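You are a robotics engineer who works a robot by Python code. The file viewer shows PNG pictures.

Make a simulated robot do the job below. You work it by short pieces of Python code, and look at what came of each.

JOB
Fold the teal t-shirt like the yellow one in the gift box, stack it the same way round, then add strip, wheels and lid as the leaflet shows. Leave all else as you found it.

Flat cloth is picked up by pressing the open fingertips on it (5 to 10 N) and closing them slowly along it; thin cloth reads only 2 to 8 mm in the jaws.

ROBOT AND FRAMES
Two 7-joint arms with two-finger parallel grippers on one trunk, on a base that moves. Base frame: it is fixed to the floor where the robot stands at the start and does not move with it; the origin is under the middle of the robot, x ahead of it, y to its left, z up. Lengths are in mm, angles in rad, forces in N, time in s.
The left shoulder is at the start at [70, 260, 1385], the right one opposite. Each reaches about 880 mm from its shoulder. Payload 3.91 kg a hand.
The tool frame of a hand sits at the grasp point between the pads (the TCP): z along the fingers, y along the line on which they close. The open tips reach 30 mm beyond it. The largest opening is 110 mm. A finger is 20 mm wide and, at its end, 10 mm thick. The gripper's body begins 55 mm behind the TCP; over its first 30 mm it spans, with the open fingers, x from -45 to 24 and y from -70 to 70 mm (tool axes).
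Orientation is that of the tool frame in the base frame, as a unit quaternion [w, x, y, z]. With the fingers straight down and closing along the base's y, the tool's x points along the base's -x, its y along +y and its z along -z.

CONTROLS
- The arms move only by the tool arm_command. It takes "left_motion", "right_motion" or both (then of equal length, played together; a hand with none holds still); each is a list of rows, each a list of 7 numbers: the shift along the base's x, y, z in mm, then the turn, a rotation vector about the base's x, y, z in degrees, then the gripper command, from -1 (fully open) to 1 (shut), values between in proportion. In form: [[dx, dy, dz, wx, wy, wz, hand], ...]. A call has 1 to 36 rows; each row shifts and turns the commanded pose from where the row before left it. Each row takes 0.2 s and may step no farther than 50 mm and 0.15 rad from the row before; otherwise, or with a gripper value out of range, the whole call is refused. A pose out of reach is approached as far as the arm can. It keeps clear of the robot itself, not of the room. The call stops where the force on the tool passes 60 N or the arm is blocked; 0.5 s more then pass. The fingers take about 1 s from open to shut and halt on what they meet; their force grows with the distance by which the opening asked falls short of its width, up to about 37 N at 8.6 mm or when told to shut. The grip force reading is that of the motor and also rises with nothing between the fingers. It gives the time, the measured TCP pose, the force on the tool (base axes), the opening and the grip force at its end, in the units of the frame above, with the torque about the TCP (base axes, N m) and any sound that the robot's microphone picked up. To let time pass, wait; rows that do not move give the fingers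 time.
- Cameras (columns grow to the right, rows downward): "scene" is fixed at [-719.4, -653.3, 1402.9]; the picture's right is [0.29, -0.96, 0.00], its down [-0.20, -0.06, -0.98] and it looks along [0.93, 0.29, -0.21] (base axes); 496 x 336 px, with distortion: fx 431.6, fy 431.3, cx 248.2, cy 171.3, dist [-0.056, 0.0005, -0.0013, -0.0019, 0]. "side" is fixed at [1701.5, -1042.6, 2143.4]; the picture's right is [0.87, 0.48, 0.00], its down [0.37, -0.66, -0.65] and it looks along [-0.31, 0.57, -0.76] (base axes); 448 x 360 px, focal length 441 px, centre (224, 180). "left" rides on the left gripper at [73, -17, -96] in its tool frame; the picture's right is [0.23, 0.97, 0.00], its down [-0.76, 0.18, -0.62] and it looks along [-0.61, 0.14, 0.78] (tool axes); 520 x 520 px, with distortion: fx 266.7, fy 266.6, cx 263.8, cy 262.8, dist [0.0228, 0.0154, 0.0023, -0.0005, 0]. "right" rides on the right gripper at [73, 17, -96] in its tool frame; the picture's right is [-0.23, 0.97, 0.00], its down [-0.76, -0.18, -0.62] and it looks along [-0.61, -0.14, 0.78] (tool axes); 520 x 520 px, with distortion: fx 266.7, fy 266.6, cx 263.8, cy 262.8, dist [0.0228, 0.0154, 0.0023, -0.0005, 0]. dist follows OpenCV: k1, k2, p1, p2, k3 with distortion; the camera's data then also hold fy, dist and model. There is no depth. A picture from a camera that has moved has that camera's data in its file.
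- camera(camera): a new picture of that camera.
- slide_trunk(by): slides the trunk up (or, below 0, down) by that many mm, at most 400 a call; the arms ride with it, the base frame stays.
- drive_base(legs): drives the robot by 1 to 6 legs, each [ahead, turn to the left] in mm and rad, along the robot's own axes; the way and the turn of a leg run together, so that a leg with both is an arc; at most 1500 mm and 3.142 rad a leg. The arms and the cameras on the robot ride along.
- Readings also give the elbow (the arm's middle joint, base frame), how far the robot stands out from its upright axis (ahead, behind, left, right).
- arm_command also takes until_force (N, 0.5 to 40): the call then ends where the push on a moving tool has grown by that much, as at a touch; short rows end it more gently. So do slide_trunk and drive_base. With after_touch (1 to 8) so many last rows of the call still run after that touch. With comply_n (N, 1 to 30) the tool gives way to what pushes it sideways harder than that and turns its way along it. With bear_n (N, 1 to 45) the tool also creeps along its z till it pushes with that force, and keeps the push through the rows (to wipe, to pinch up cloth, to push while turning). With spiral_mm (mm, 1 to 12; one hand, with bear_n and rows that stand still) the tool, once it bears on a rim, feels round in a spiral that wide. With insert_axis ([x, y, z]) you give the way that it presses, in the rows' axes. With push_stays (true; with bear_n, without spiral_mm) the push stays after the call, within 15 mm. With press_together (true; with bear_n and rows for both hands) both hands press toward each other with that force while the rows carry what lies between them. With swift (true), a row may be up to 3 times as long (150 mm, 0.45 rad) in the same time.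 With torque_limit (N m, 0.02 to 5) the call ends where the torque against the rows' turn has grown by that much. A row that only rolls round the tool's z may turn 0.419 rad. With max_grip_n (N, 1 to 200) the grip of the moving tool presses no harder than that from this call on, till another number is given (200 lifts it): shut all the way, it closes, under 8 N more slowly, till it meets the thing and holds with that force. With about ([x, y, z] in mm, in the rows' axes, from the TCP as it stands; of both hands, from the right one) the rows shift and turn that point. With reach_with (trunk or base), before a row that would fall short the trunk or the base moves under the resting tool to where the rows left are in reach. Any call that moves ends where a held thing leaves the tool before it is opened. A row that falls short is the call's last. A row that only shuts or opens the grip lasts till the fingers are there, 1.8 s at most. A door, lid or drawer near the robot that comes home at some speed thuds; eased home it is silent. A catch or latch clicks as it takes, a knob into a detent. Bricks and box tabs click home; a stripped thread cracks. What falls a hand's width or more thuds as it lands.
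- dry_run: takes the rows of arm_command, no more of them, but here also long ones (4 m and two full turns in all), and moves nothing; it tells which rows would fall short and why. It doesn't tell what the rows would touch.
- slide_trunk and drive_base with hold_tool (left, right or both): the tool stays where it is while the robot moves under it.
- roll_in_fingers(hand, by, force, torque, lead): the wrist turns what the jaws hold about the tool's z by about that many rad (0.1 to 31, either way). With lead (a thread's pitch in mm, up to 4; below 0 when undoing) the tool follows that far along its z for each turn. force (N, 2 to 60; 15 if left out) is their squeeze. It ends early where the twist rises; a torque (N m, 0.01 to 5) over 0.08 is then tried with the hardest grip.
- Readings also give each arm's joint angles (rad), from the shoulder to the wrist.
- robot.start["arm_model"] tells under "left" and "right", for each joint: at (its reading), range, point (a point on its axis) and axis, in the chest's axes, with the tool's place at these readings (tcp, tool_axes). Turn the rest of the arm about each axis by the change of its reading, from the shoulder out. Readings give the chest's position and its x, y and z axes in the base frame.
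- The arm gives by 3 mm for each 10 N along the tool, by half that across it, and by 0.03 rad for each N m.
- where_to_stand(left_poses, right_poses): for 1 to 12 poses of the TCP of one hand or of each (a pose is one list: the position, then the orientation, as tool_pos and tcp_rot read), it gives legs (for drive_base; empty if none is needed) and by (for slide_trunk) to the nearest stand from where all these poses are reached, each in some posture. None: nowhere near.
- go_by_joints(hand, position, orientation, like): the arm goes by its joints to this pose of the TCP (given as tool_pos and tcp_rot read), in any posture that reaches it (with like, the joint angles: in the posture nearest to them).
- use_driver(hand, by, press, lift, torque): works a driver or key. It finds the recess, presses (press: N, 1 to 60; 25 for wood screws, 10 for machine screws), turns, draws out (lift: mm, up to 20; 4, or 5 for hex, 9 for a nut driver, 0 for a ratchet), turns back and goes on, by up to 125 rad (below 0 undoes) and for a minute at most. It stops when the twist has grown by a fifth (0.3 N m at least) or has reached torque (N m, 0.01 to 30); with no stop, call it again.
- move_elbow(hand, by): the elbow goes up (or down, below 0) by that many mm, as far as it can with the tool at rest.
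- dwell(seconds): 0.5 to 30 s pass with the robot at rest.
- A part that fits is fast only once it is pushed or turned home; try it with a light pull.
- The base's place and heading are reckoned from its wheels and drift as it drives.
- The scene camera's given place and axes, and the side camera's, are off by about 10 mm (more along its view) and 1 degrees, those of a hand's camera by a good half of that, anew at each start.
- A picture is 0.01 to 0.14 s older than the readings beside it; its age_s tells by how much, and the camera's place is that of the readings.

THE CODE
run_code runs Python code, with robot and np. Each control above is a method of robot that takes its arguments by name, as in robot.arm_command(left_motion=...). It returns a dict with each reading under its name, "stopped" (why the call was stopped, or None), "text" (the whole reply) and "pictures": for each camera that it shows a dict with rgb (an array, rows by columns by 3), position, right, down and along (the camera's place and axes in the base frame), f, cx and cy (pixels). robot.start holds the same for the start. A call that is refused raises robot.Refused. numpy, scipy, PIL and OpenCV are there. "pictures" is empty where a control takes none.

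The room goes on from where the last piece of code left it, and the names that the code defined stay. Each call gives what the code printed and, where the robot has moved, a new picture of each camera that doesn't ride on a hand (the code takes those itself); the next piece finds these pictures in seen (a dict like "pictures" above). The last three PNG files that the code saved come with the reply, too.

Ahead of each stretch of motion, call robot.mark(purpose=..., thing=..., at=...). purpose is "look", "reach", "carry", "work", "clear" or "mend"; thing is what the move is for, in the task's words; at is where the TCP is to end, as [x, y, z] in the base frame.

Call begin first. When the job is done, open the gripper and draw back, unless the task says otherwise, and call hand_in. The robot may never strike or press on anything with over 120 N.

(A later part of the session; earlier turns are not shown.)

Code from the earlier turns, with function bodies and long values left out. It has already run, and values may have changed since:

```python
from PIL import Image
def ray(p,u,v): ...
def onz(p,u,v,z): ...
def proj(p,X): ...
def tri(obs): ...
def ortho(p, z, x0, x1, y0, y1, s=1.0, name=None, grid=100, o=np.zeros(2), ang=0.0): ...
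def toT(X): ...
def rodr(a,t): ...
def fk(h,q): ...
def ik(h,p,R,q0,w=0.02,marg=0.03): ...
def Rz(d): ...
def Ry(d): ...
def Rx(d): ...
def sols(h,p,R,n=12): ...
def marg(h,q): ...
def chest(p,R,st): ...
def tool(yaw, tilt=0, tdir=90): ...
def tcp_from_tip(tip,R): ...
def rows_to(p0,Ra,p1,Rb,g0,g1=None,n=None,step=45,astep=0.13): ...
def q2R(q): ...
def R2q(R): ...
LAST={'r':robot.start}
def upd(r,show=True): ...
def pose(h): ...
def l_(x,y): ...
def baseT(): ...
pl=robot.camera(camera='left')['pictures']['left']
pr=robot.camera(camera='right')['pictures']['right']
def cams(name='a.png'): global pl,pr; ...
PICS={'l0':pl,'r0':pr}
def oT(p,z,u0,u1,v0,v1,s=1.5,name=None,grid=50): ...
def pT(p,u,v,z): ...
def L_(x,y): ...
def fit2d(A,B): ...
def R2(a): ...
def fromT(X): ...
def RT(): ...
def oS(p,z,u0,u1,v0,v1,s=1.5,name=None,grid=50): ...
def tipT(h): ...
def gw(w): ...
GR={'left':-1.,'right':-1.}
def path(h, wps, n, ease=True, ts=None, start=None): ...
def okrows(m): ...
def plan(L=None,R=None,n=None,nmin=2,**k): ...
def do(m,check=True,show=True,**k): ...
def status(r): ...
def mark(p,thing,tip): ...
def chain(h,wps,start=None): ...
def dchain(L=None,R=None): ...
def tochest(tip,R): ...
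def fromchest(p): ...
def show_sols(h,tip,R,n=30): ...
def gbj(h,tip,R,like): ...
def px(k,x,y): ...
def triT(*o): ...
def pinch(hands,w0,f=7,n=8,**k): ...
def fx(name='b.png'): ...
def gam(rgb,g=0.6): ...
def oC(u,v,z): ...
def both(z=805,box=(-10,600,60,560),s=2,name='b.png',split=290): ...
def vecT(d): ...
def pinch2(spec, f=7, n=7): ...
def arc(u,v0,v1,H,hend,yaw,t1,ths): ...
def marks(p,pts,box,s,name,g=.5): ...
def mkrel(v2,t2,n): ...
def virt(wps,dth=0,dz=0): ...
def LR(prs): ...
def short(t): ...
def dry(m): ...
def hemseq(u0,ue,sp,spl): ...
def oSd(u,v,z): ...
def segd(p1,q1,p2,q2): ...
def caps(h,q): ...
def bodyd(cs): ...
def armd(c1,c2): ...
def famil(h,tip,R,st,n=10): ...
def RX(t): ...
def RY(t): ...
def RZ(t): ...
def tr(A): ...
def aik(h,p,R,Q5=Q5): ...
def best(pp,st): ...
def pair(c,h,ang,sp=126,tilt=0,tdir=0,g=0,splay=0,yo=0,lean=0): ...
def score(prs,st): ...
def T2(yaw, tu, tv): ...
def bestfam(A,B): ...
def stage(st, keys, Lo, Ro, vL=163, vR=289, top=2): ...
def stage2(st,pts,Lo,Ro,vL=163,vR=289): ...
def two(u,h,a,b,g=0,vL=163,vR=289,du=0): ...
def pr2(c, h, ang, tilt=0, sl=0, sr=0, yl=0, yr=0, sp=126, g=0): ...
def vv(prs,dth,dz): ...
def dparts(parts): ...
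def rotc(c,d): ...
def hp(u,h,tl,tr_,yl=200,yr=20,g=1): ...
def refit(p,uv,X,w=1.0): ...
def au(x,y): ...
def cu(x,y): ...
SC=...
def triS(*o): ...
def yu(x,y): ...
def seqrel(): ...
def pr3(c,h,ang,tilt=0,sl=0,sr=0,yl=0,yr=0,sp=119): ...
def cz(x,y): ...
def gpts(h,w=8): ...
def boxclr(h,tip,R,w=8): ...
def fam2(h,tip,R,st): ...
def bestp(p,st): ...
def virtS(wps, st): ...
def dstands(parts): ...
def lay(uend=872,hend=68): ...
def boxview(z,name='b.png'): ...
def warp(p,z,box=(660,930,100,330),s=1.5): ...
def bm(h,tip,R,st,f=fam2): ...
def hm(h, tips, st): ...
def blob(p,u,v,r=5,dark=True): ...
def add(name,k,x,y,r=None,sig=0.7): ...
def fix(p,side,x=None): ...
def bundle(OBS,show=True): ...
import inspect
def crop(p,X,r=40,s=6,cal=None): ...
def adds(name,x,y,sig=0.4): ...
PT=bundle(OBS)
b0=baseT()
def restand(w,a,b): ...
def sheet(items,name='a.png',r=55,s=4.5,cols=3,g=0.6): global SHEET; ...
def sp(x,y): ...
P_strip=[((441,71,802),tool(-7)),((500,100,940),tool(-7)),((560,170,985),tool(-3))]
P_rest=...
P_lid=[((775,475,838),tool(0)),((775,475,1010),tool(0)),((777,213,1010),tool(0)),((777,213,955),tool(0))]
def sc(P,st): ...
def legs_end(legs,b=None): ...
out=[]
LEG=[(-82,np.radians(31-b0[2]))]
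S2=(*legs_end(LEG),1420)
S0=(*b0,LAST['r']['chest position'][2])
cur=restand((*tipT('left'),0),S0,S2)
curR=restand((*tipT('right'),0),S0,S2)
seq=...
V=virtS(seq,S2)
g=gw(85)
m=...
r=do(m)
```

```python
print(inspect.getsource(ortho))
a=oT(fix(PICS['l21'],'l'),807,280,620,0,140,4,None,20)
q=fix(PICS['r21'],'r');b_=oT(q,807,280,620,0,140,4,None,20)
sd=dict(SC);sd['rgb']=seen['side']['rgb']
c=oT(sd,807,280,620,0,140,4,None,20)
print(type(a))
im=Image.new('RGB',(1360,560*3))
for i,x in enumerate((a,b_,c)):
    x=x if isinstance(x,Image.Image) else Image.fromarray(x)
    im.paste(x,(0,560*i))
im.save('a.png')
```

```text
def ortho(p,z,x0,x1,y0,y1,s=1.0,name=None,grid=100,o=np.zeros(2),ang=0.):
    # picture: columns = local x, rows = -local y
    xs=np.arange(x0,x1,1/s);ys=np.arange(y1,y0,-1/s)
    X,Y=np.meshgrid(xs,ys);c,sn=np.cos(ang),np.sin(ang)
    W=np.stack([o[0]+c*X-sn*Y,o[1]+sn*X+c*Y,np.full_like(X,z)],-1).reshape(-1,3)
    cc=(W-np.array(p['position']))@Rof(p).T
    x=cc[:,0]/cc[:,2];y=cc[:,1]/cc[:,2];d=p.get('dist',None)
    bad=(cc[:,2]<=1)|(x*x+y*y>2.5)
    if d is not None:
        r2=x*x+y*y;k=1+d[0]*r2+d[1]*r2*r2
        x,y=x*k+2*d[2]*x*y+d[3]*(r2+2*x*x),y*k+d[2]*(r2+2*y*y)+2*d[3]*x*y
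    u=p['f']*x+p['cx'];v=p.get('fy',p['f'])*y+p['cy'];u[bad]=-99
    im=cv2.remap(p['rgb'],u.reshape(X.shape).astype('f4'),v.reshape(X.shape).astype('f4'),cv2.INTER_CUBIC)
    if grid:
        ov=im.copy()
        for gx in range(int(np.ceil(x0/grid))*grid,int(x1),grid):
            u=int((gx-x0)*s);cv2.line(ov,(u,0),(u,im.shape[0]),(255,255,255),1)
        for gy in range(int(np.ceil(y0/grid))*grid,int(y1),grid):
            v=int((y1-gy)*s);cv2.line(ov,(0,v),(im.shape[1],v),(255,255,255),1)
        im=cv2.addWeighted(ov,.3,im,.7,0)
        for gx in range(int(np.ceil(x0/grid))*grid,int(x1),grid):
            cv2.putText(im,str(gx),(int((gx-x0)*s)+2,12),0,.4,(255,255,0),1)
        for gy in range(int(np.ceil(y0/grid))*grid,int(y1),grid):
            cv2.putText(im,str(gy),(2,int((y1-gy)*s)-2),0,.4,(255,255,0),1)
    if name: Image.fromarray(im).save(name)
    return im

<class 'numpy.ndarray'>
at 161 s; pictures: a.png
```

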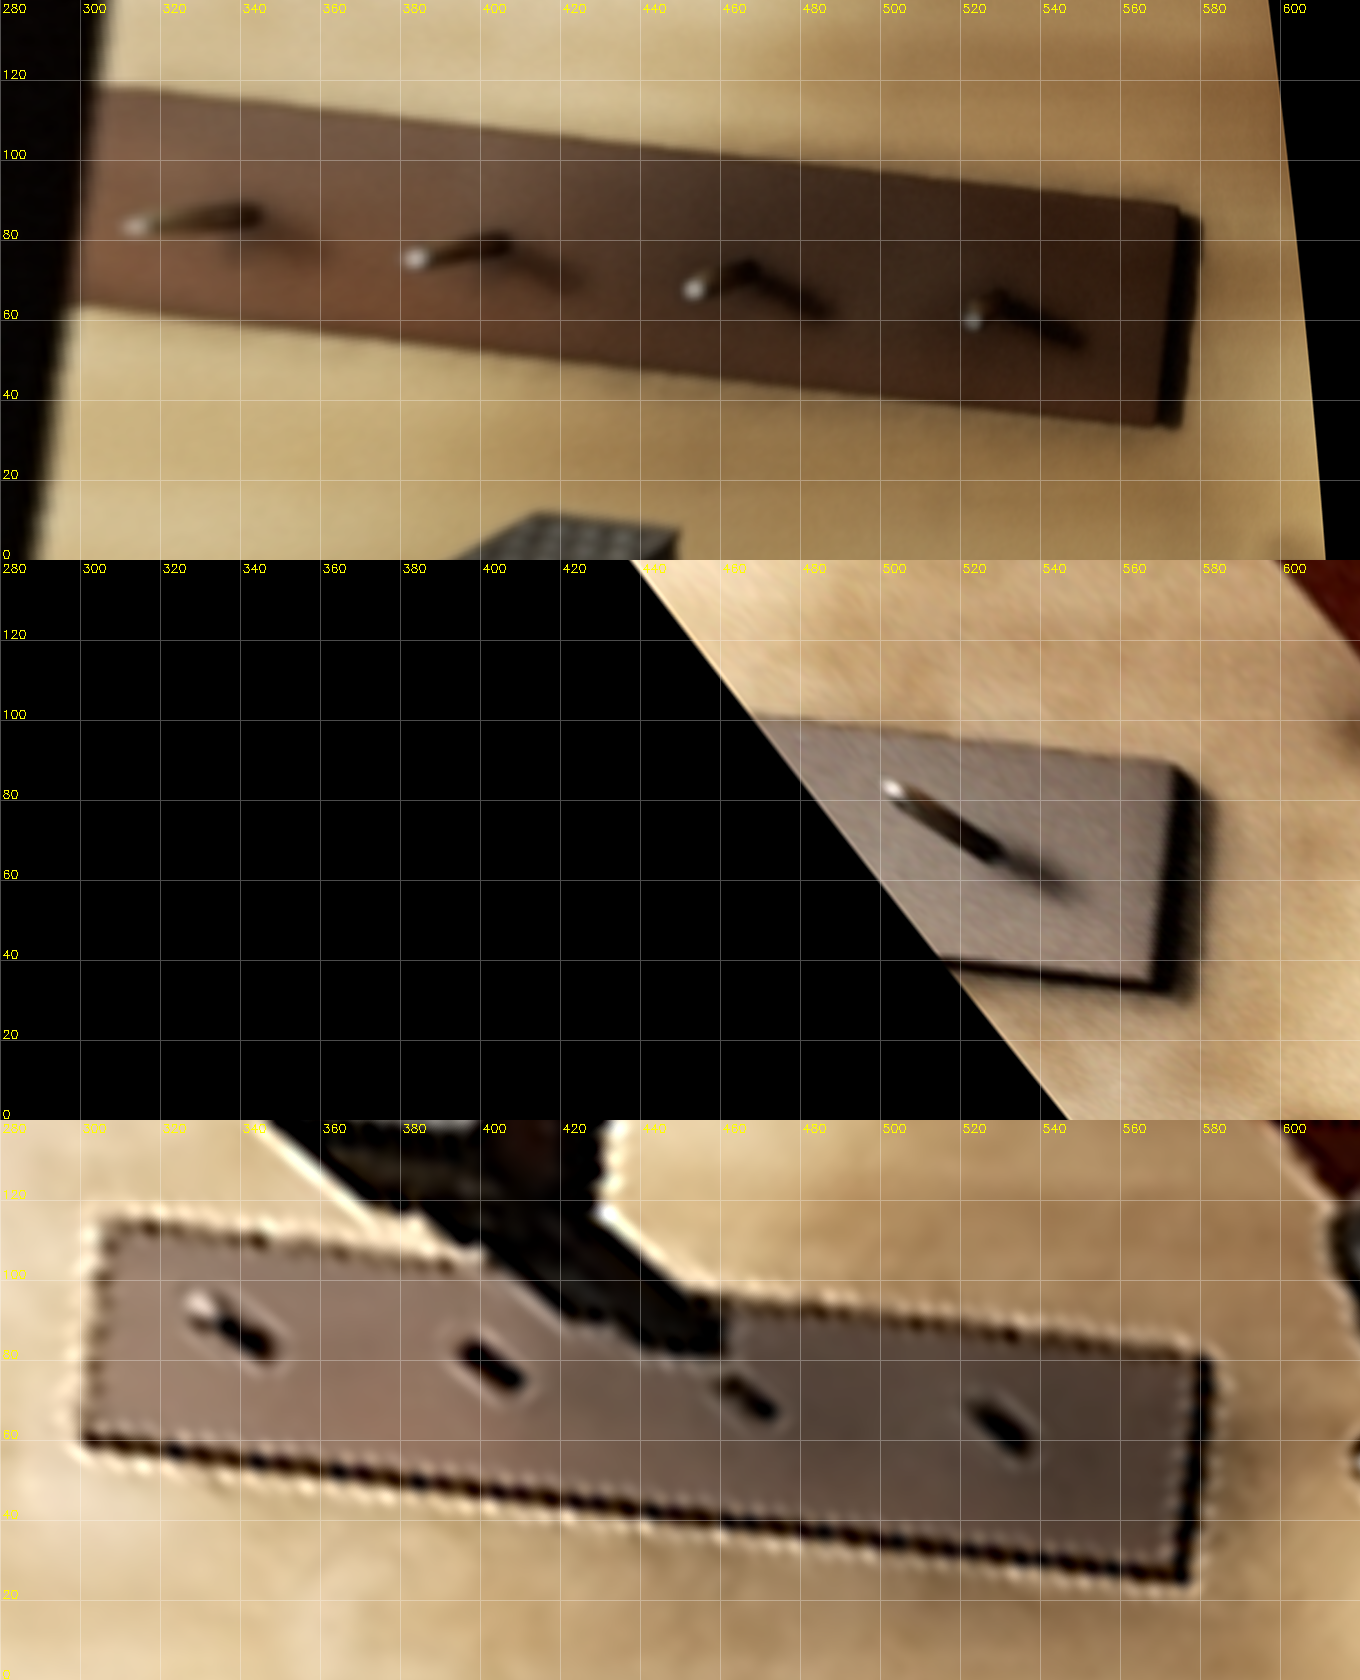

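```python
Rr=tool(283,25,90);tipR=np.array([790,-50,1205.])-Rr@np.array([73,17,-126.]);print(tipR,bm('right',tipR,Rr,S2))
mark('reach','strip',(435.6,75.5,802))
g=gw(80)
m=plan(L=[((452,80,852),tool(-6.4),g),((435.6,75.5,809),tool(-6.4),g)],R=[(tipR,Rr,GR['right'])],nmin=8)
r=do(m)
cams();PICS['l22'],PICS['r22']=pl,pr
Image.fromarray(oT(fix(pl,'l'),807,340,540,20,130,6,None,10)).save('b.png')
```

```text
[ 790.143   71.181 1122.482] (0.49, [1.7, 0.3, -1.8, 2.0, -1.0, -0.3, 2.0])
dry: 8 rows; every row is in reach
t 163.1 stopped: None base [ 370.9 -169.9   31. ] chest z 1420.8
  left tip [435.6  75.4 809.4] F_T [ 0.  -0.3  0. ] w 80.2 g 0.1 q [ 0.85  0.36 -2.17  2.01 -1.03 -0.96 -0.64]
  right tip [ 790.2   70.9 1122.8] F_T [ 0.  -0.1 -0.1] w 80.4 g 0.0 q [ 1.79  0.26 -2.    2.03 -0.81 -0.24  2.  ]
at 163 s; pictures: scene, side, a.png, b.png
```

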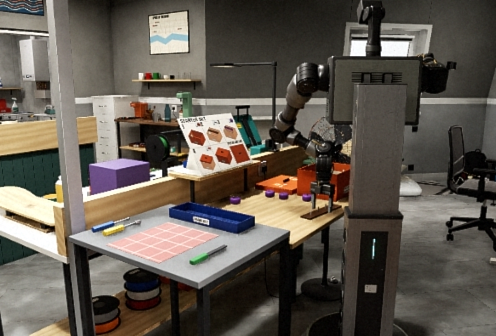

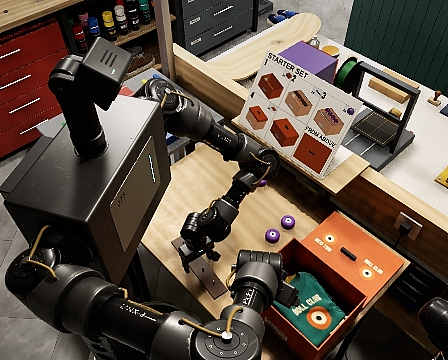

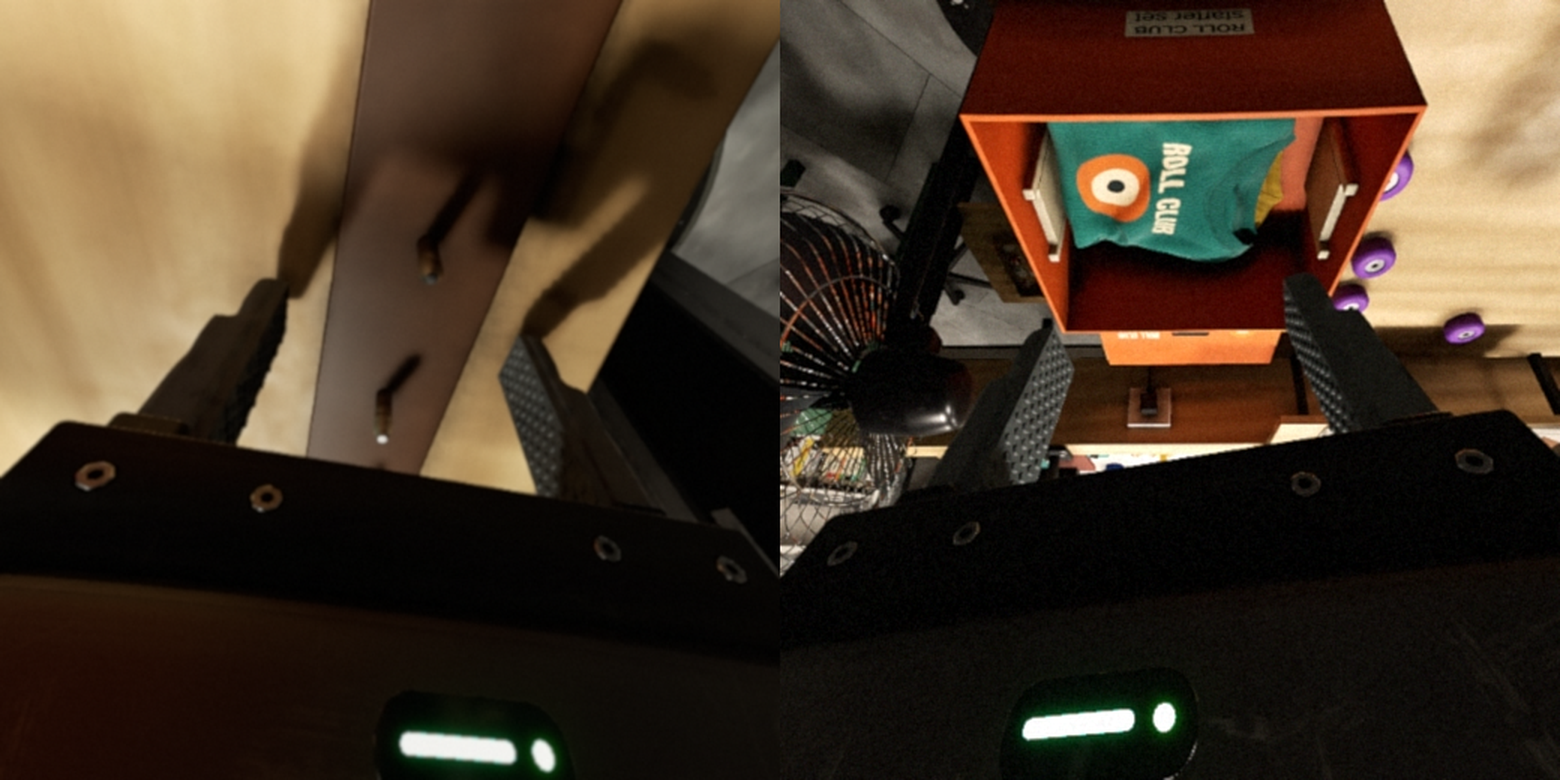

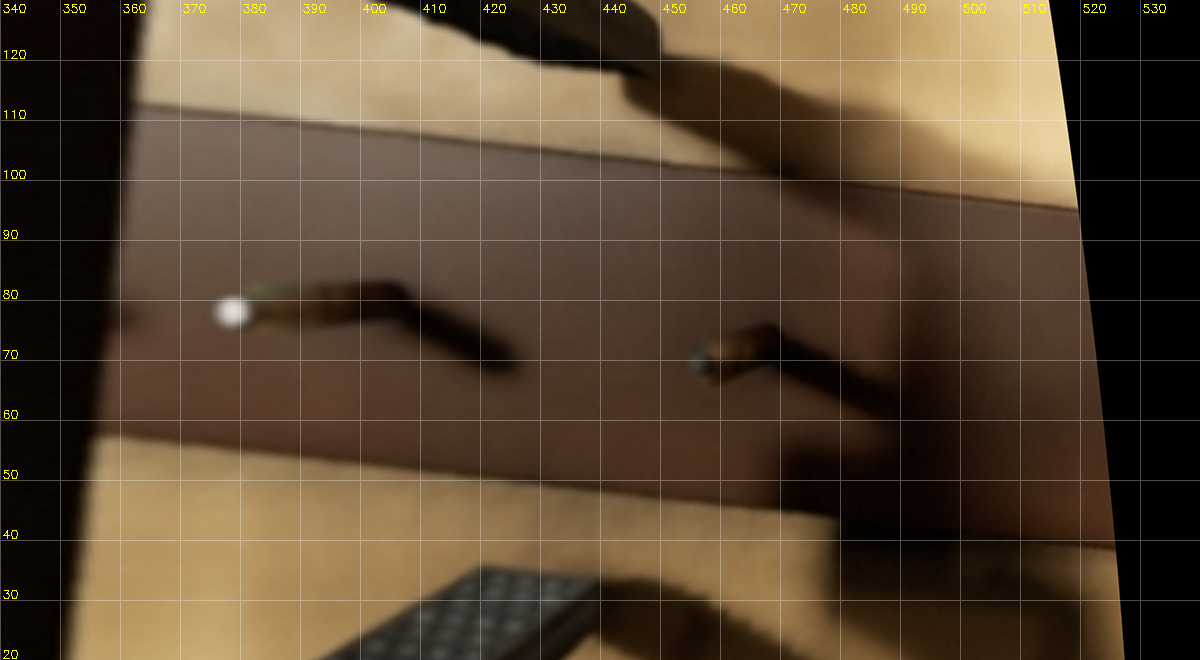

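```python
mark('reach','strip',(436,75.8,802))
d=vecT([0.3,0.3,-7.6])
r=do({'left_motion':[list(np.array(d)/2)+[0,0,0,gw(72)],list(np.array(d)/2)+[0,0,0,gw(66)]]},check=False,until_force=3)
if r['stopped'] is None:
    r=do({'left_motion':[[0,0,0,0,0,0,1]]*2},check=False,max_grip_n=200)
cams();PICS['l23'],PICS['r23']=pl,pr
sheet([('r22',[644,211,908]),('r22',[910,214,908]),('r22',[637,96,945]),('r22',[920,100,945]),('r22',[915,328,945]),('r22',[540,330,829])],'b.png',r=40,s=6.2,g=0.7)
```

```text
t 163.9 stopped: None base [ 370.9 -169.9   31. ] chest z 1420.8
  left tip [435.9  75.7 801.7] F_T [ 0.1 -0.3  0.1] w 66.4 g 0.1 q [ 0.84  0.37 -2.17  1.98 -0.99 -0.96 -0.69]
  right tip [ 790.    70.7 1122.6] F_T [ 0.3 -0.1  0.1] w 80.4 g 0.0 q [ 1.79  0.26 -2.    2.03 -0.81 -0.24  2.  ]
t 164.8 stopped: None base [ 370.9 -169.9   31. ] chest z 1420.8
  left tip [436.   75.7 801.6] F_T [-0.1 -0.5  0.8] w 55.2 g 36.7 q [ 0.84  0.37 -2.17  1.98 -0.99 -0.96 -0.69]
  right tip [ 790.2   70.6 1122.6] F_T [ 0.2 -0.2  0.1] w 80.4 g 0.1 q [ 1.79  0.26 -2.    2.03 -0.81 -0.24  2.  ]
   ['left_mean force: [-0.09, -0.43, 0.47]', 'right_mean force: [0.16, -0.22, 0.05]']
at 165 s; pictures: scene, side, a.png, b.png
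```

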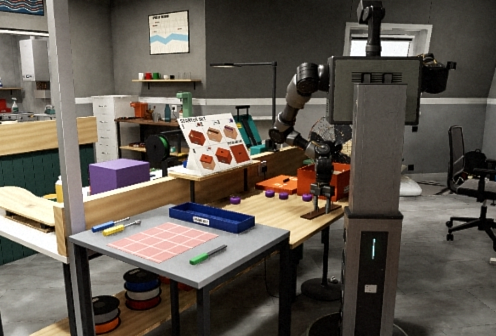

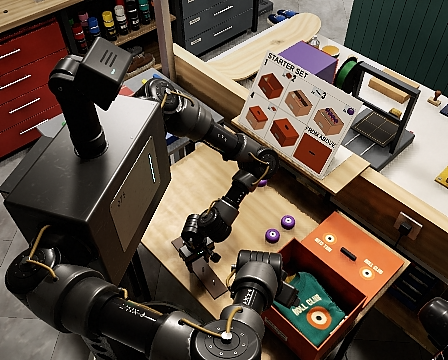

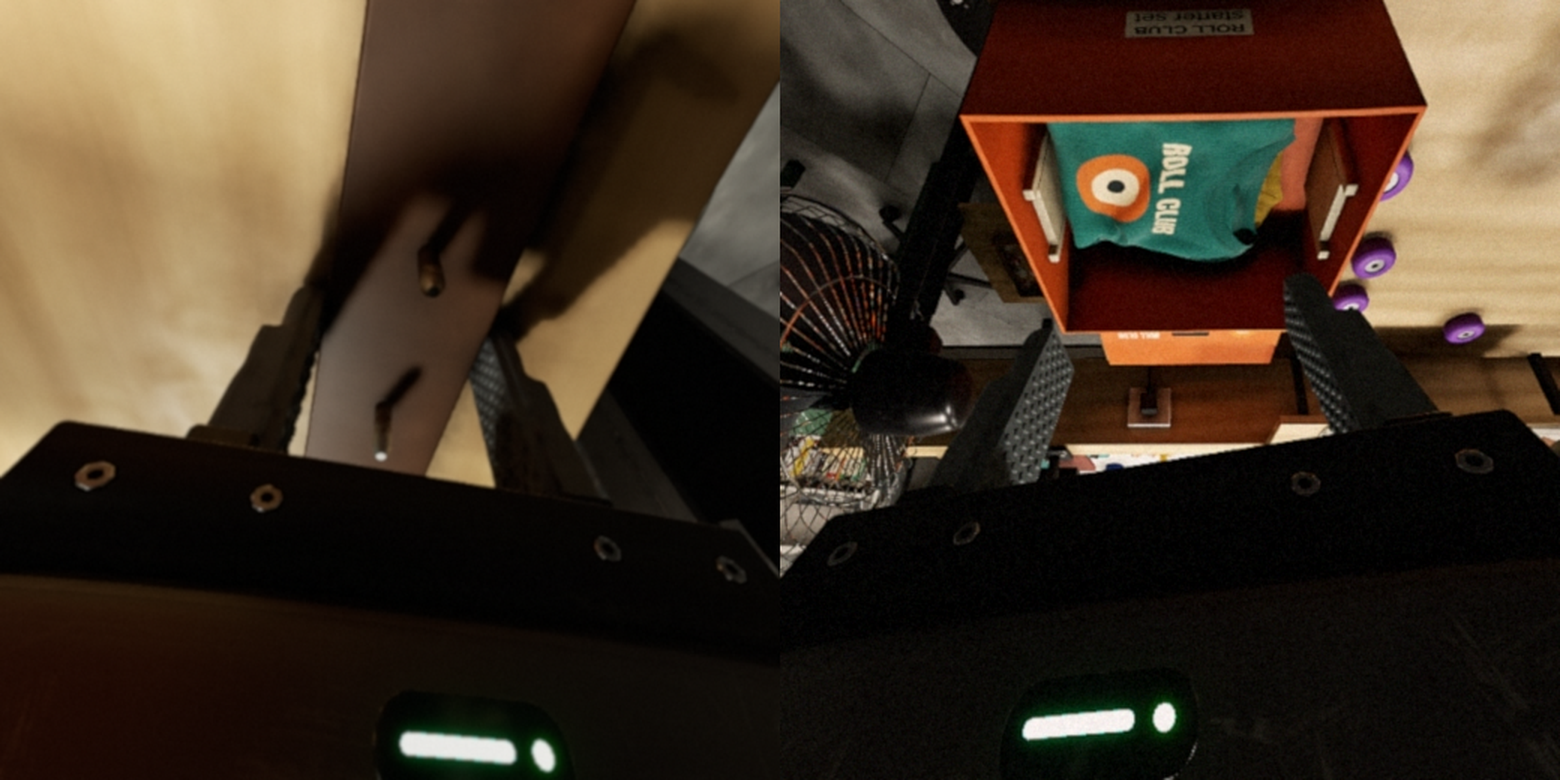

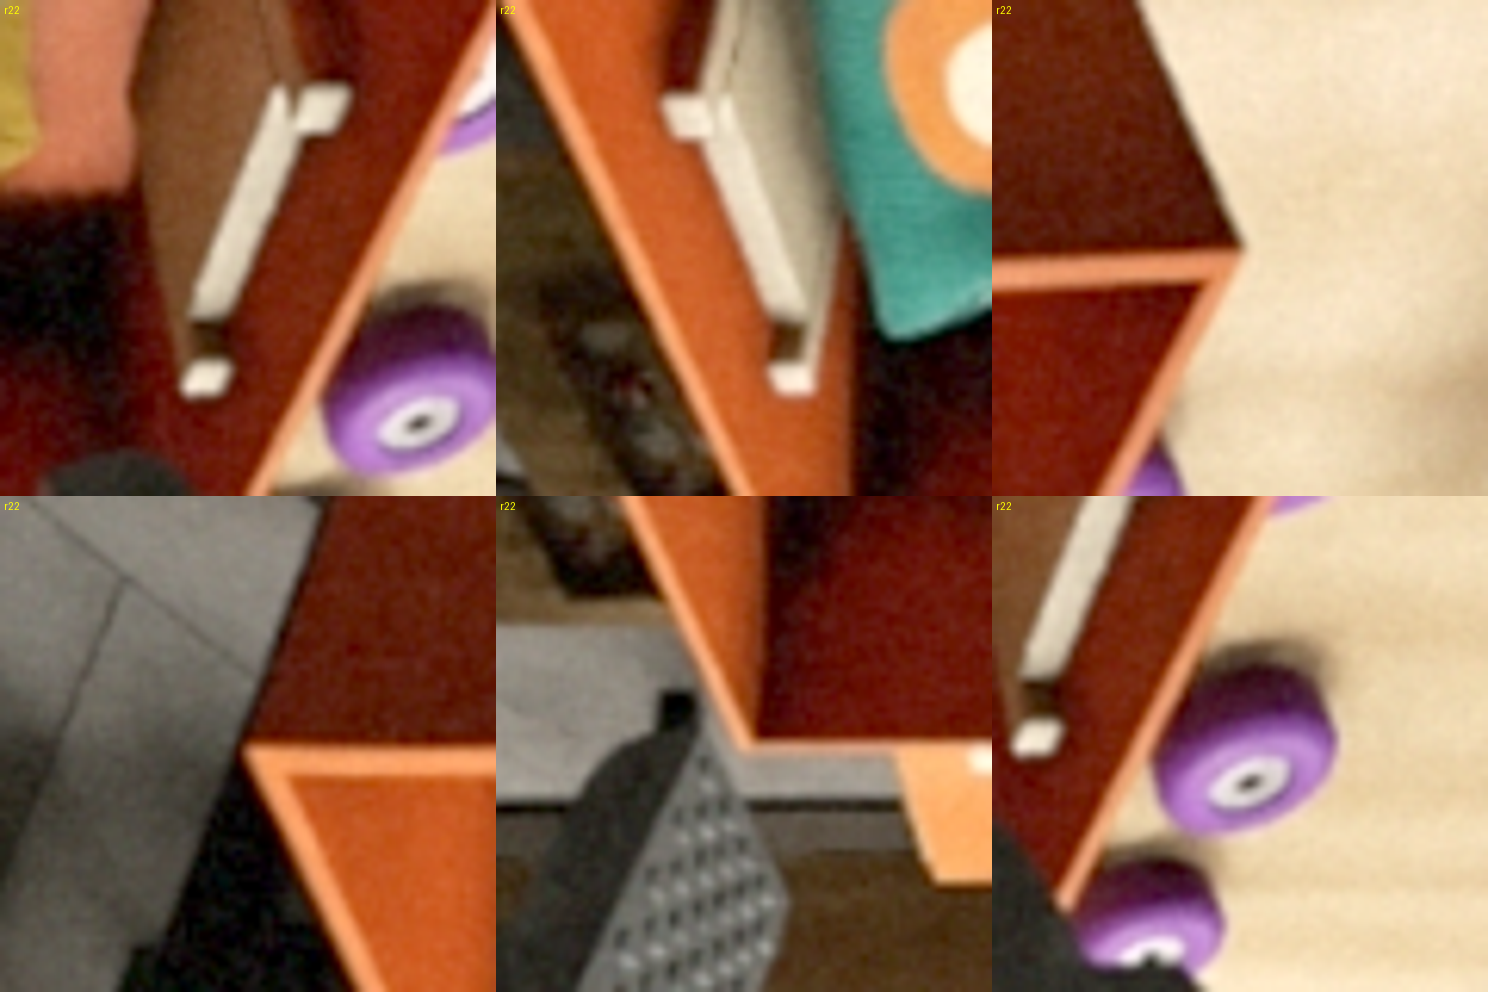

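```python
def spT(x,y,z):
    k,u,v=sp(x,y);return pT(fix(PICS[k],k[0]),u,v,z)
for nm,x,y,z,old in [('pLn',323,109,912,'C_pLn'),('pLf',206,378,912,'C_pLf'),('pRn',690,115,912,'C_pRn'),('pRf',792,379,912,'C_pRf'),('nl',1246,249,946,'C_nl'),('nr',244,745,946,'C_nr'),('fr',745,754,946,'C_fr'),('w3',1250,782,829,'C_w3')]:
    X=spT(x,y,z);print(nm,X,(X-PT[old]).round(1))
print('inner corners',spT(1205,282,946),spT(285,776,946),spT(756,739,946))
print('post corners Ln',spT(307,87,912),spT(351,86,912),spT(338,130,912),spT(296,132,912))
print('post corners Lf',spT(192,362,912),spT(233,360,912),spT(220,394,912),spT(180,397,912))
for z in (895,898,901,904): print(z,'ledge far end',spT(210,320,z),spT(785,320,z))
```

```text
pLn [643.5 174.7 912. ] [-1.4 -1.8  0.2]
pLf [643.3 244.7 912. ] [-0.2 -0.8  0.3]
pRn [909.7 178.  912. ] [-0.7 -1.1  0.1]
pRf [909.  248.3 912. ] [-0.7 -1.2 -0. ]
nl [637.   95.2 946. ] [-0.6 -1.   0.3]
nr [920.1  99.1 946. ] [ 0.  -1.1 -0.2]
fr [915.9 329.1 946. ] [ 0.4  0.9 -0.6]
w3 [530.8 345.1 829. ] [-0.5 -0.5 -0.2]
inner corners [640.4  99.3 946. ] [916.1 103.1 946. ] [911.2 322.1 946. ]
post corners Ln [648.5 169.9 912. ] [640.1 169.8 912. ] [638.7 179.4 912. ] [646.9 179.7 912. ]
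post corners Lf [648.2 239.7 912. ] [638.8 239.2 912. ] [638.3 249.8 912. ] [647.6 250.7 912. ]
895 ledge far end [640.2 242.9 895. ] [912.3 246.1 895. ]
898 ledge far end [641.6 240.2 898. ] [911.1 243.3 898. ]
901 ledge far end [643.  237.4 901. ] [909.9 240.5 901. ]
904 ledge far end [644.4 234.7 904. ] [908.7 237.7 904. ]
at 165 s; pictures: none, as the robot has not moved
```

```python
mark('carry','strip',(776.4,211.4,900))
W=[((438,80,826),tool(-6.4),1),((452,122,890),tool(-5),1),((482,172,964),tool(-2),1),((570,202,980),tool(0),1),((720,211,976),tool(.7),1),((776.4,211.4,960),tool(.74),1)]
m=plan(L=W,n=20)
r=do(m)
cams();PICS['l24'],PICS['r24']=pl,pr
sheet([('r24',[644,211,945]),('r24',[910,214,945]),('r24',[777,212,965])],'b.png',r=50,s=5,g=0.7)
```

```text
dry: 20 rows; every row is in reach
t 169.3 stopped: None base [ 370.9 -169.9   31. ] chest z 1420.5
  left tip [776.1 210.7 959.4] F_T [-0.2 -0.4 -1. ] w 55.2 g 37.2 q [ 1.43  0.18 -1.96  1.35 -1.13 -0.04 -0.92]
  right tip [ 790.4   70.7 1122.6] F_T [-0.1 -0.1  0.4] w 80.4 g 0.1 q [ 1.79  0.26 -2.    2.03 -0.81 -0.24  2.  ]
at 169 s; pictures: scene, side, a.png, b.png
```

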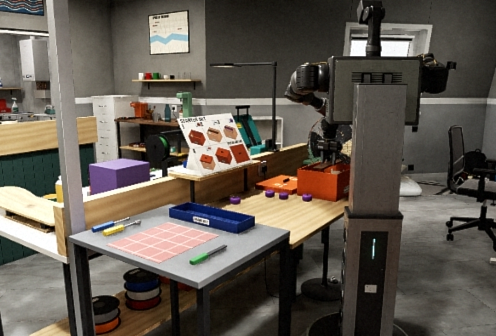

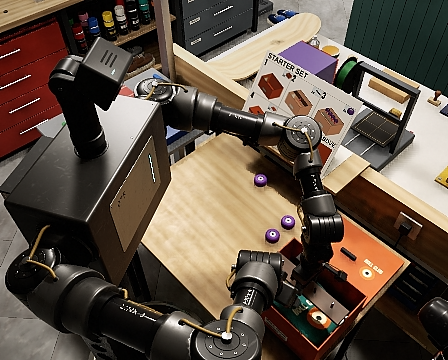

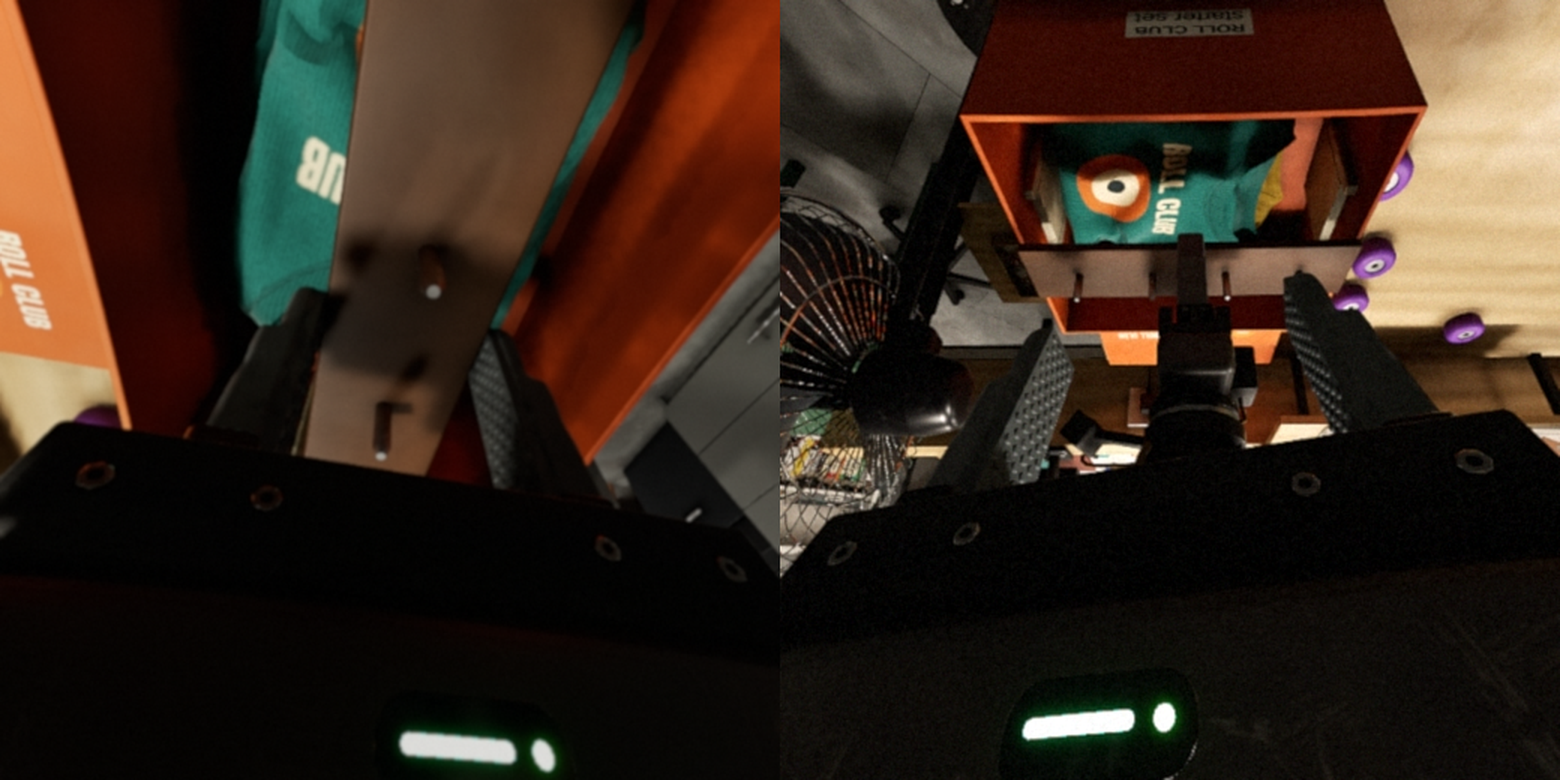

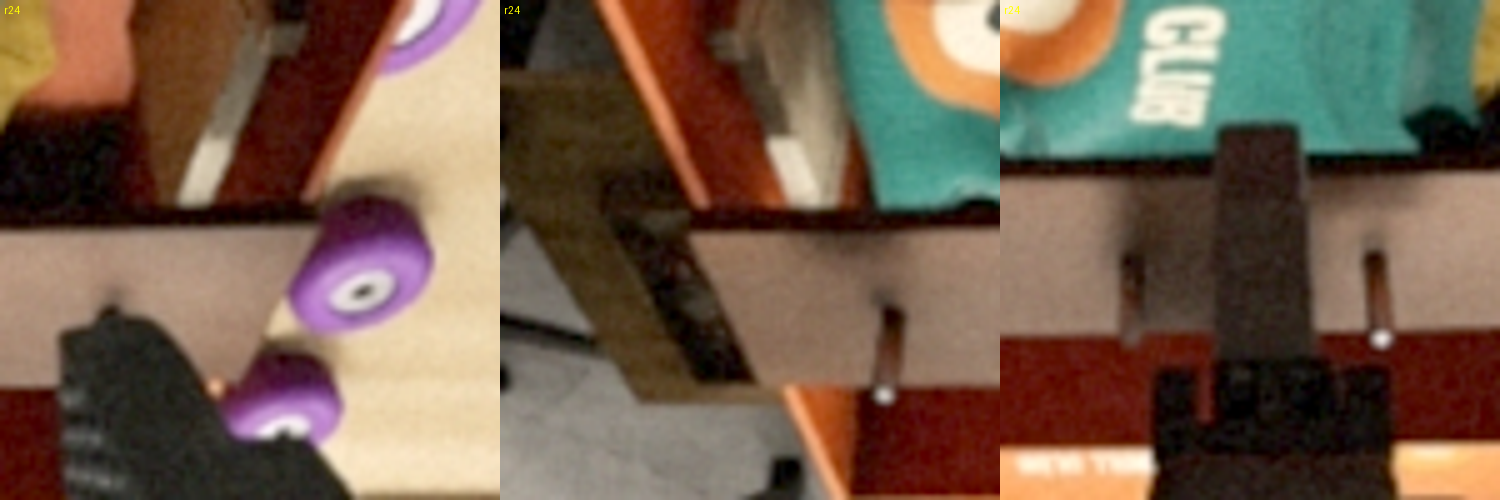

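```python
zt=tipT('left')[0][2]+5.4
for nm,x,y in [('Ln',321,222),('Rn',690,233),('Rf',762,386),('Ledge',270,335),('peg4',892,313),('peg3',1131,260),('peg2',1374,257),('peg1',112,312),('near mid',1100,177),('far mid',1080,335)]: print(nm,spT(x,y,zt))
for nm,x,y in [('peg4',884,394),('peg2',1381,338)]: print(nm,spT(x,y,zt+26))
p,R_=tipT('left');print(p,R_.round(4))
a=oT(fix(PICS['r24'],'r'),zt,620,940,160,270,4.5,None,10);b_=oT(fix(PICS['r22'],'r'),912,620,940,160,270,4.5,None,10);c=oT(fix(PICS['r22'],'r'),946,620,940,160,270,4.5,None,10)
Image.fromarray(gam(np.vstack([a,b_,c]),.7)).save('a.png')
```

```text
Ln [641.8 183.  964.8]
Rn [913.9 188.6 964.8]
Rf [913.8 243.8 964.8]
Ledge [639.3 220.6 964.8]
peg4 [871.6 215.3 964.8]
peg3 [808.5 214.2 964.8]
peg2 [745.9 213.3 964.8]
peg1 [682.7 211.9 964.8]
near mid [814.4 186.5 964.8]
far mid [824.3 243.4 964.8]
peg4 [871.  215.9 990.8]
peg2 [745.5 213.8 990.8]
[776.139 210.69  959.4  ] [[ 1.     0.012  0.005]
 [ 0.012 -1.    -0.003]
 [ 0.005  0.003 -1.   ]]
at 169 s; pictures: a.png
```

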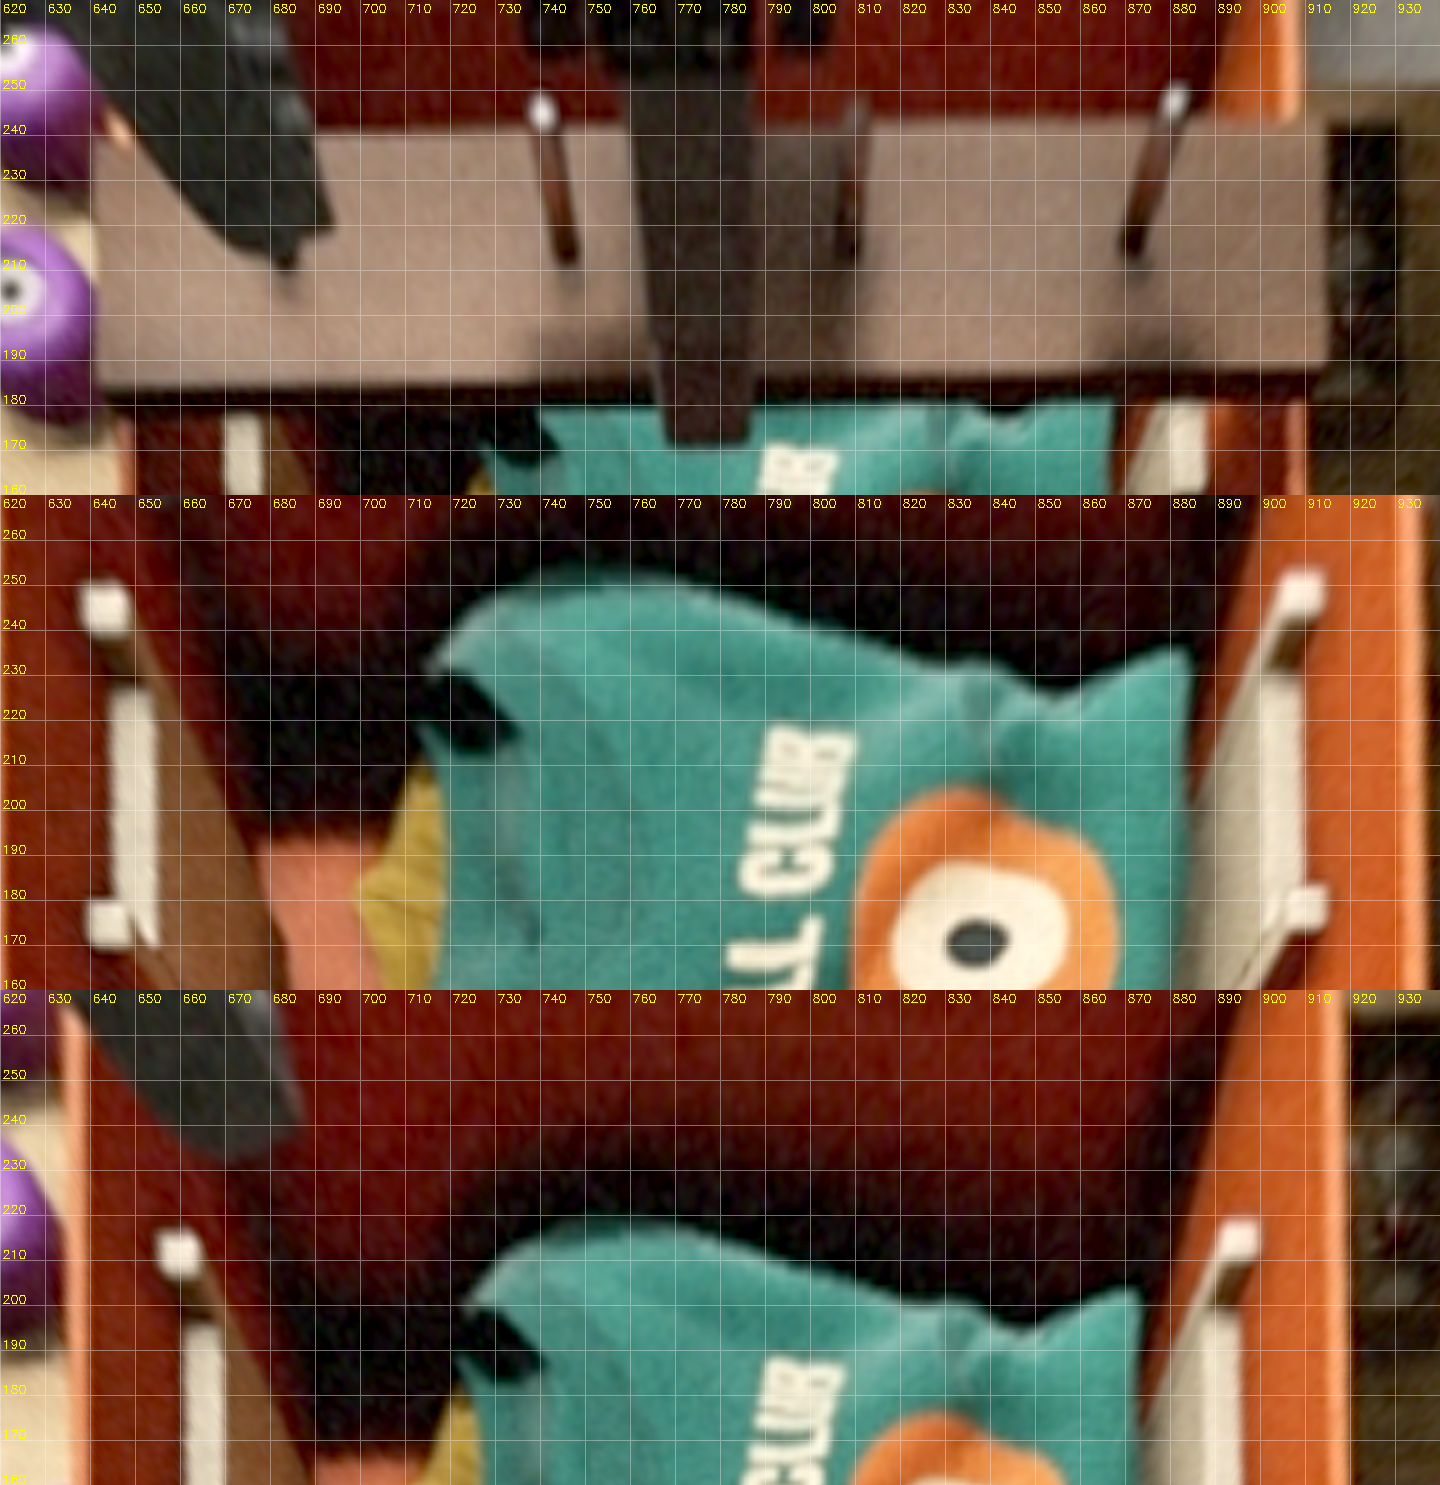

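```python
a=oT(fix(PICS['l24'],'l'),946,660,880,70,350,4,None,10);b_=oT(fix(PICS['l24'],'l'),966,720,880,70,350,4,None,10)
Image.fromarray(gam(np.hstack([a,b_]),.7)).save('a.png')
```

```text
at 169 s; pictures: a.png
```

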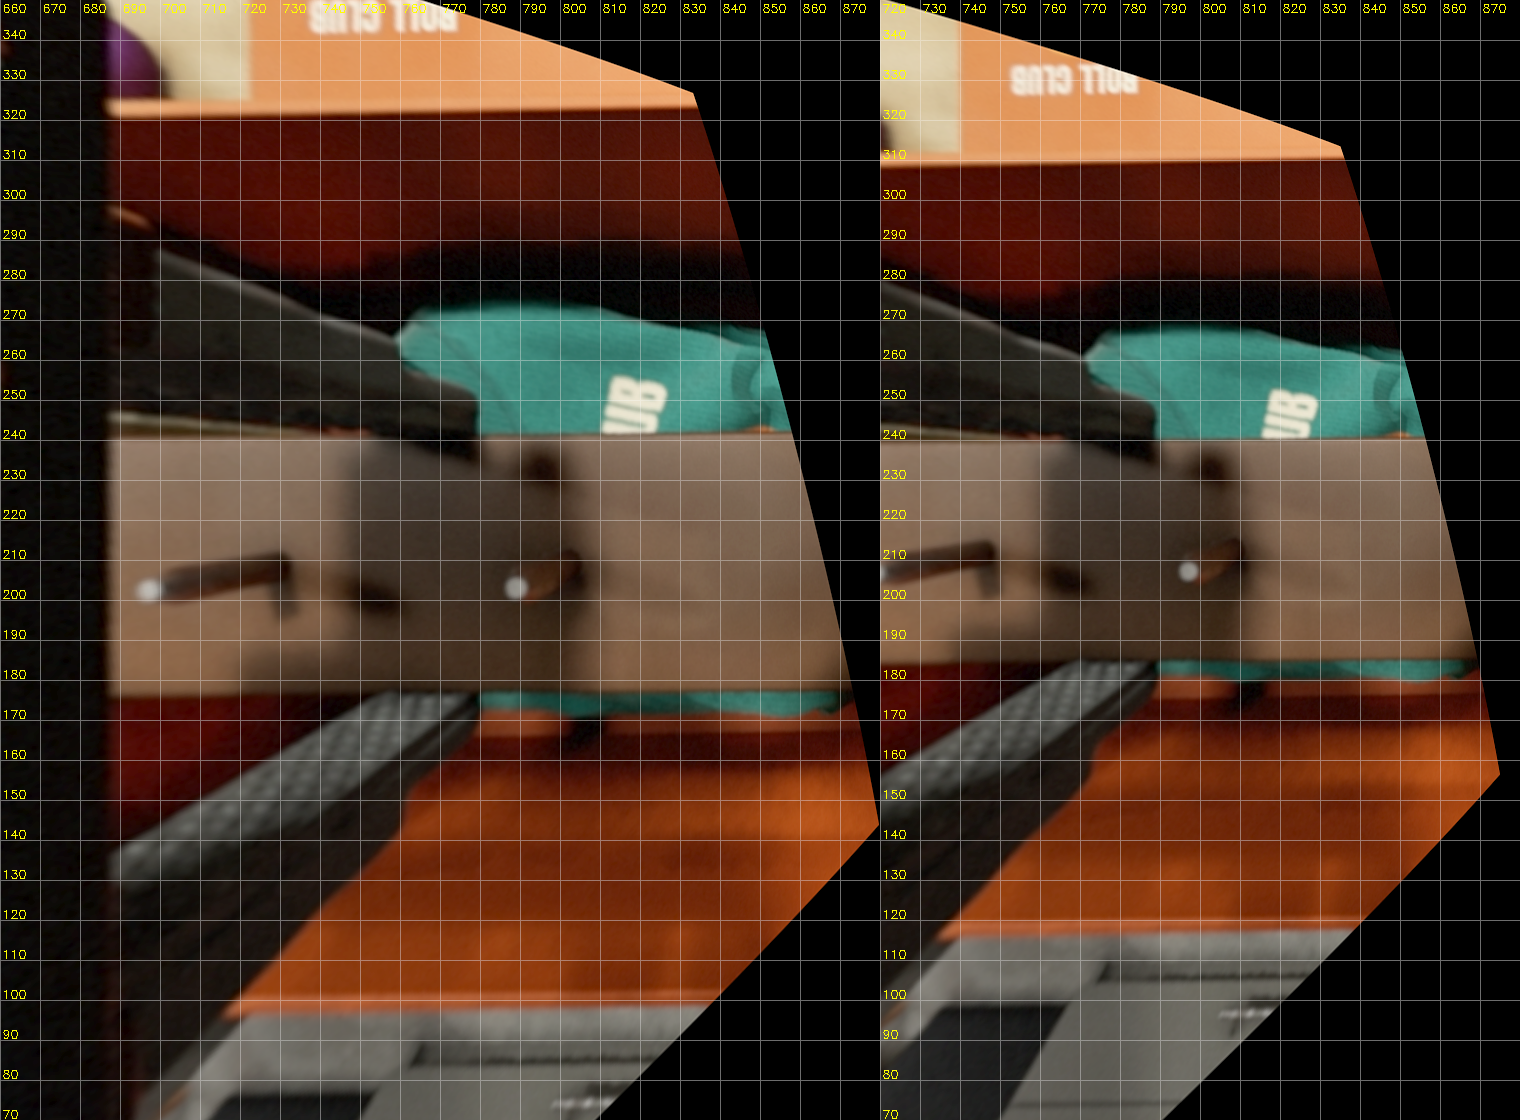

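```python
mark('carry','strip',(775.6,210.5,899))
m=plan(L=[((775.6,210.5,950),tool(.65),1),((775.6,210.5,895),tool(.65),1)],n=13,ease=False)
r=do(m,until_force=4)
print(r['text'][-600:])
cams();PICS['l25'],PICS['r25']=pl,pr
sheet([('r25',[644,211,905]),('r25',[910,214,905]),('r25',[777,212,905])],'b.png',r=50,s=5,g=0.6)
```

```text
dry: 13 rows; every row is in reach
t 172.6 stopped: stopped in row 13 (left hand): the force on the tool changed by as much as was asked; the commanded pose now lies on the row's line, as far along as the tool got base [ 370.9 -169.9   31. ] chest z 1420.4
  left tip [776.4 211.1 899.4] F_T [ 0.3 -0.2 -0.1] w 55.2 g 37.3 q [ 1.33  0.13 -2.01  1.18 -1.04 -0.06 -1.01]
  right tip [ 790.4   70.8 1122.4] F_T [-0.2  0.   0.2] w 80.4 g 0.1 q [ 1.79  0.26 -2.    2.03 -0.81 -0.24  2.  ]
.1
right_joint angles: [1.791, 0.265, -1.998, 2.028, -0.81, -0.243, 2.005]
right_elbow: [1603.0, -873.0, 1489.0]
left joints allow a turn about the tool's z of: [2.269, -4.363]
trunk travel left (down, up): [-931.0, 9.0]
robot x, y, heading: [1111.7, -633.4, 0.194]
stands out: [640.0, 280.0, 360.0, 400.0]
chest position: [1110.6, -631.7, 1420.4]
chest axes: [[0.9809, 0.1943, -0.0005], [-0.1943, 0.9809, -0.0001], [0.0005, 0.0001, 1.0]]
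stopped in row 13 (left hand): the force on the tool changed by as much as was asked; the commanded pose now lies on the row's line, as far along as the tool got
at 173 s; pictures: scene, side, a.png, b.png
```

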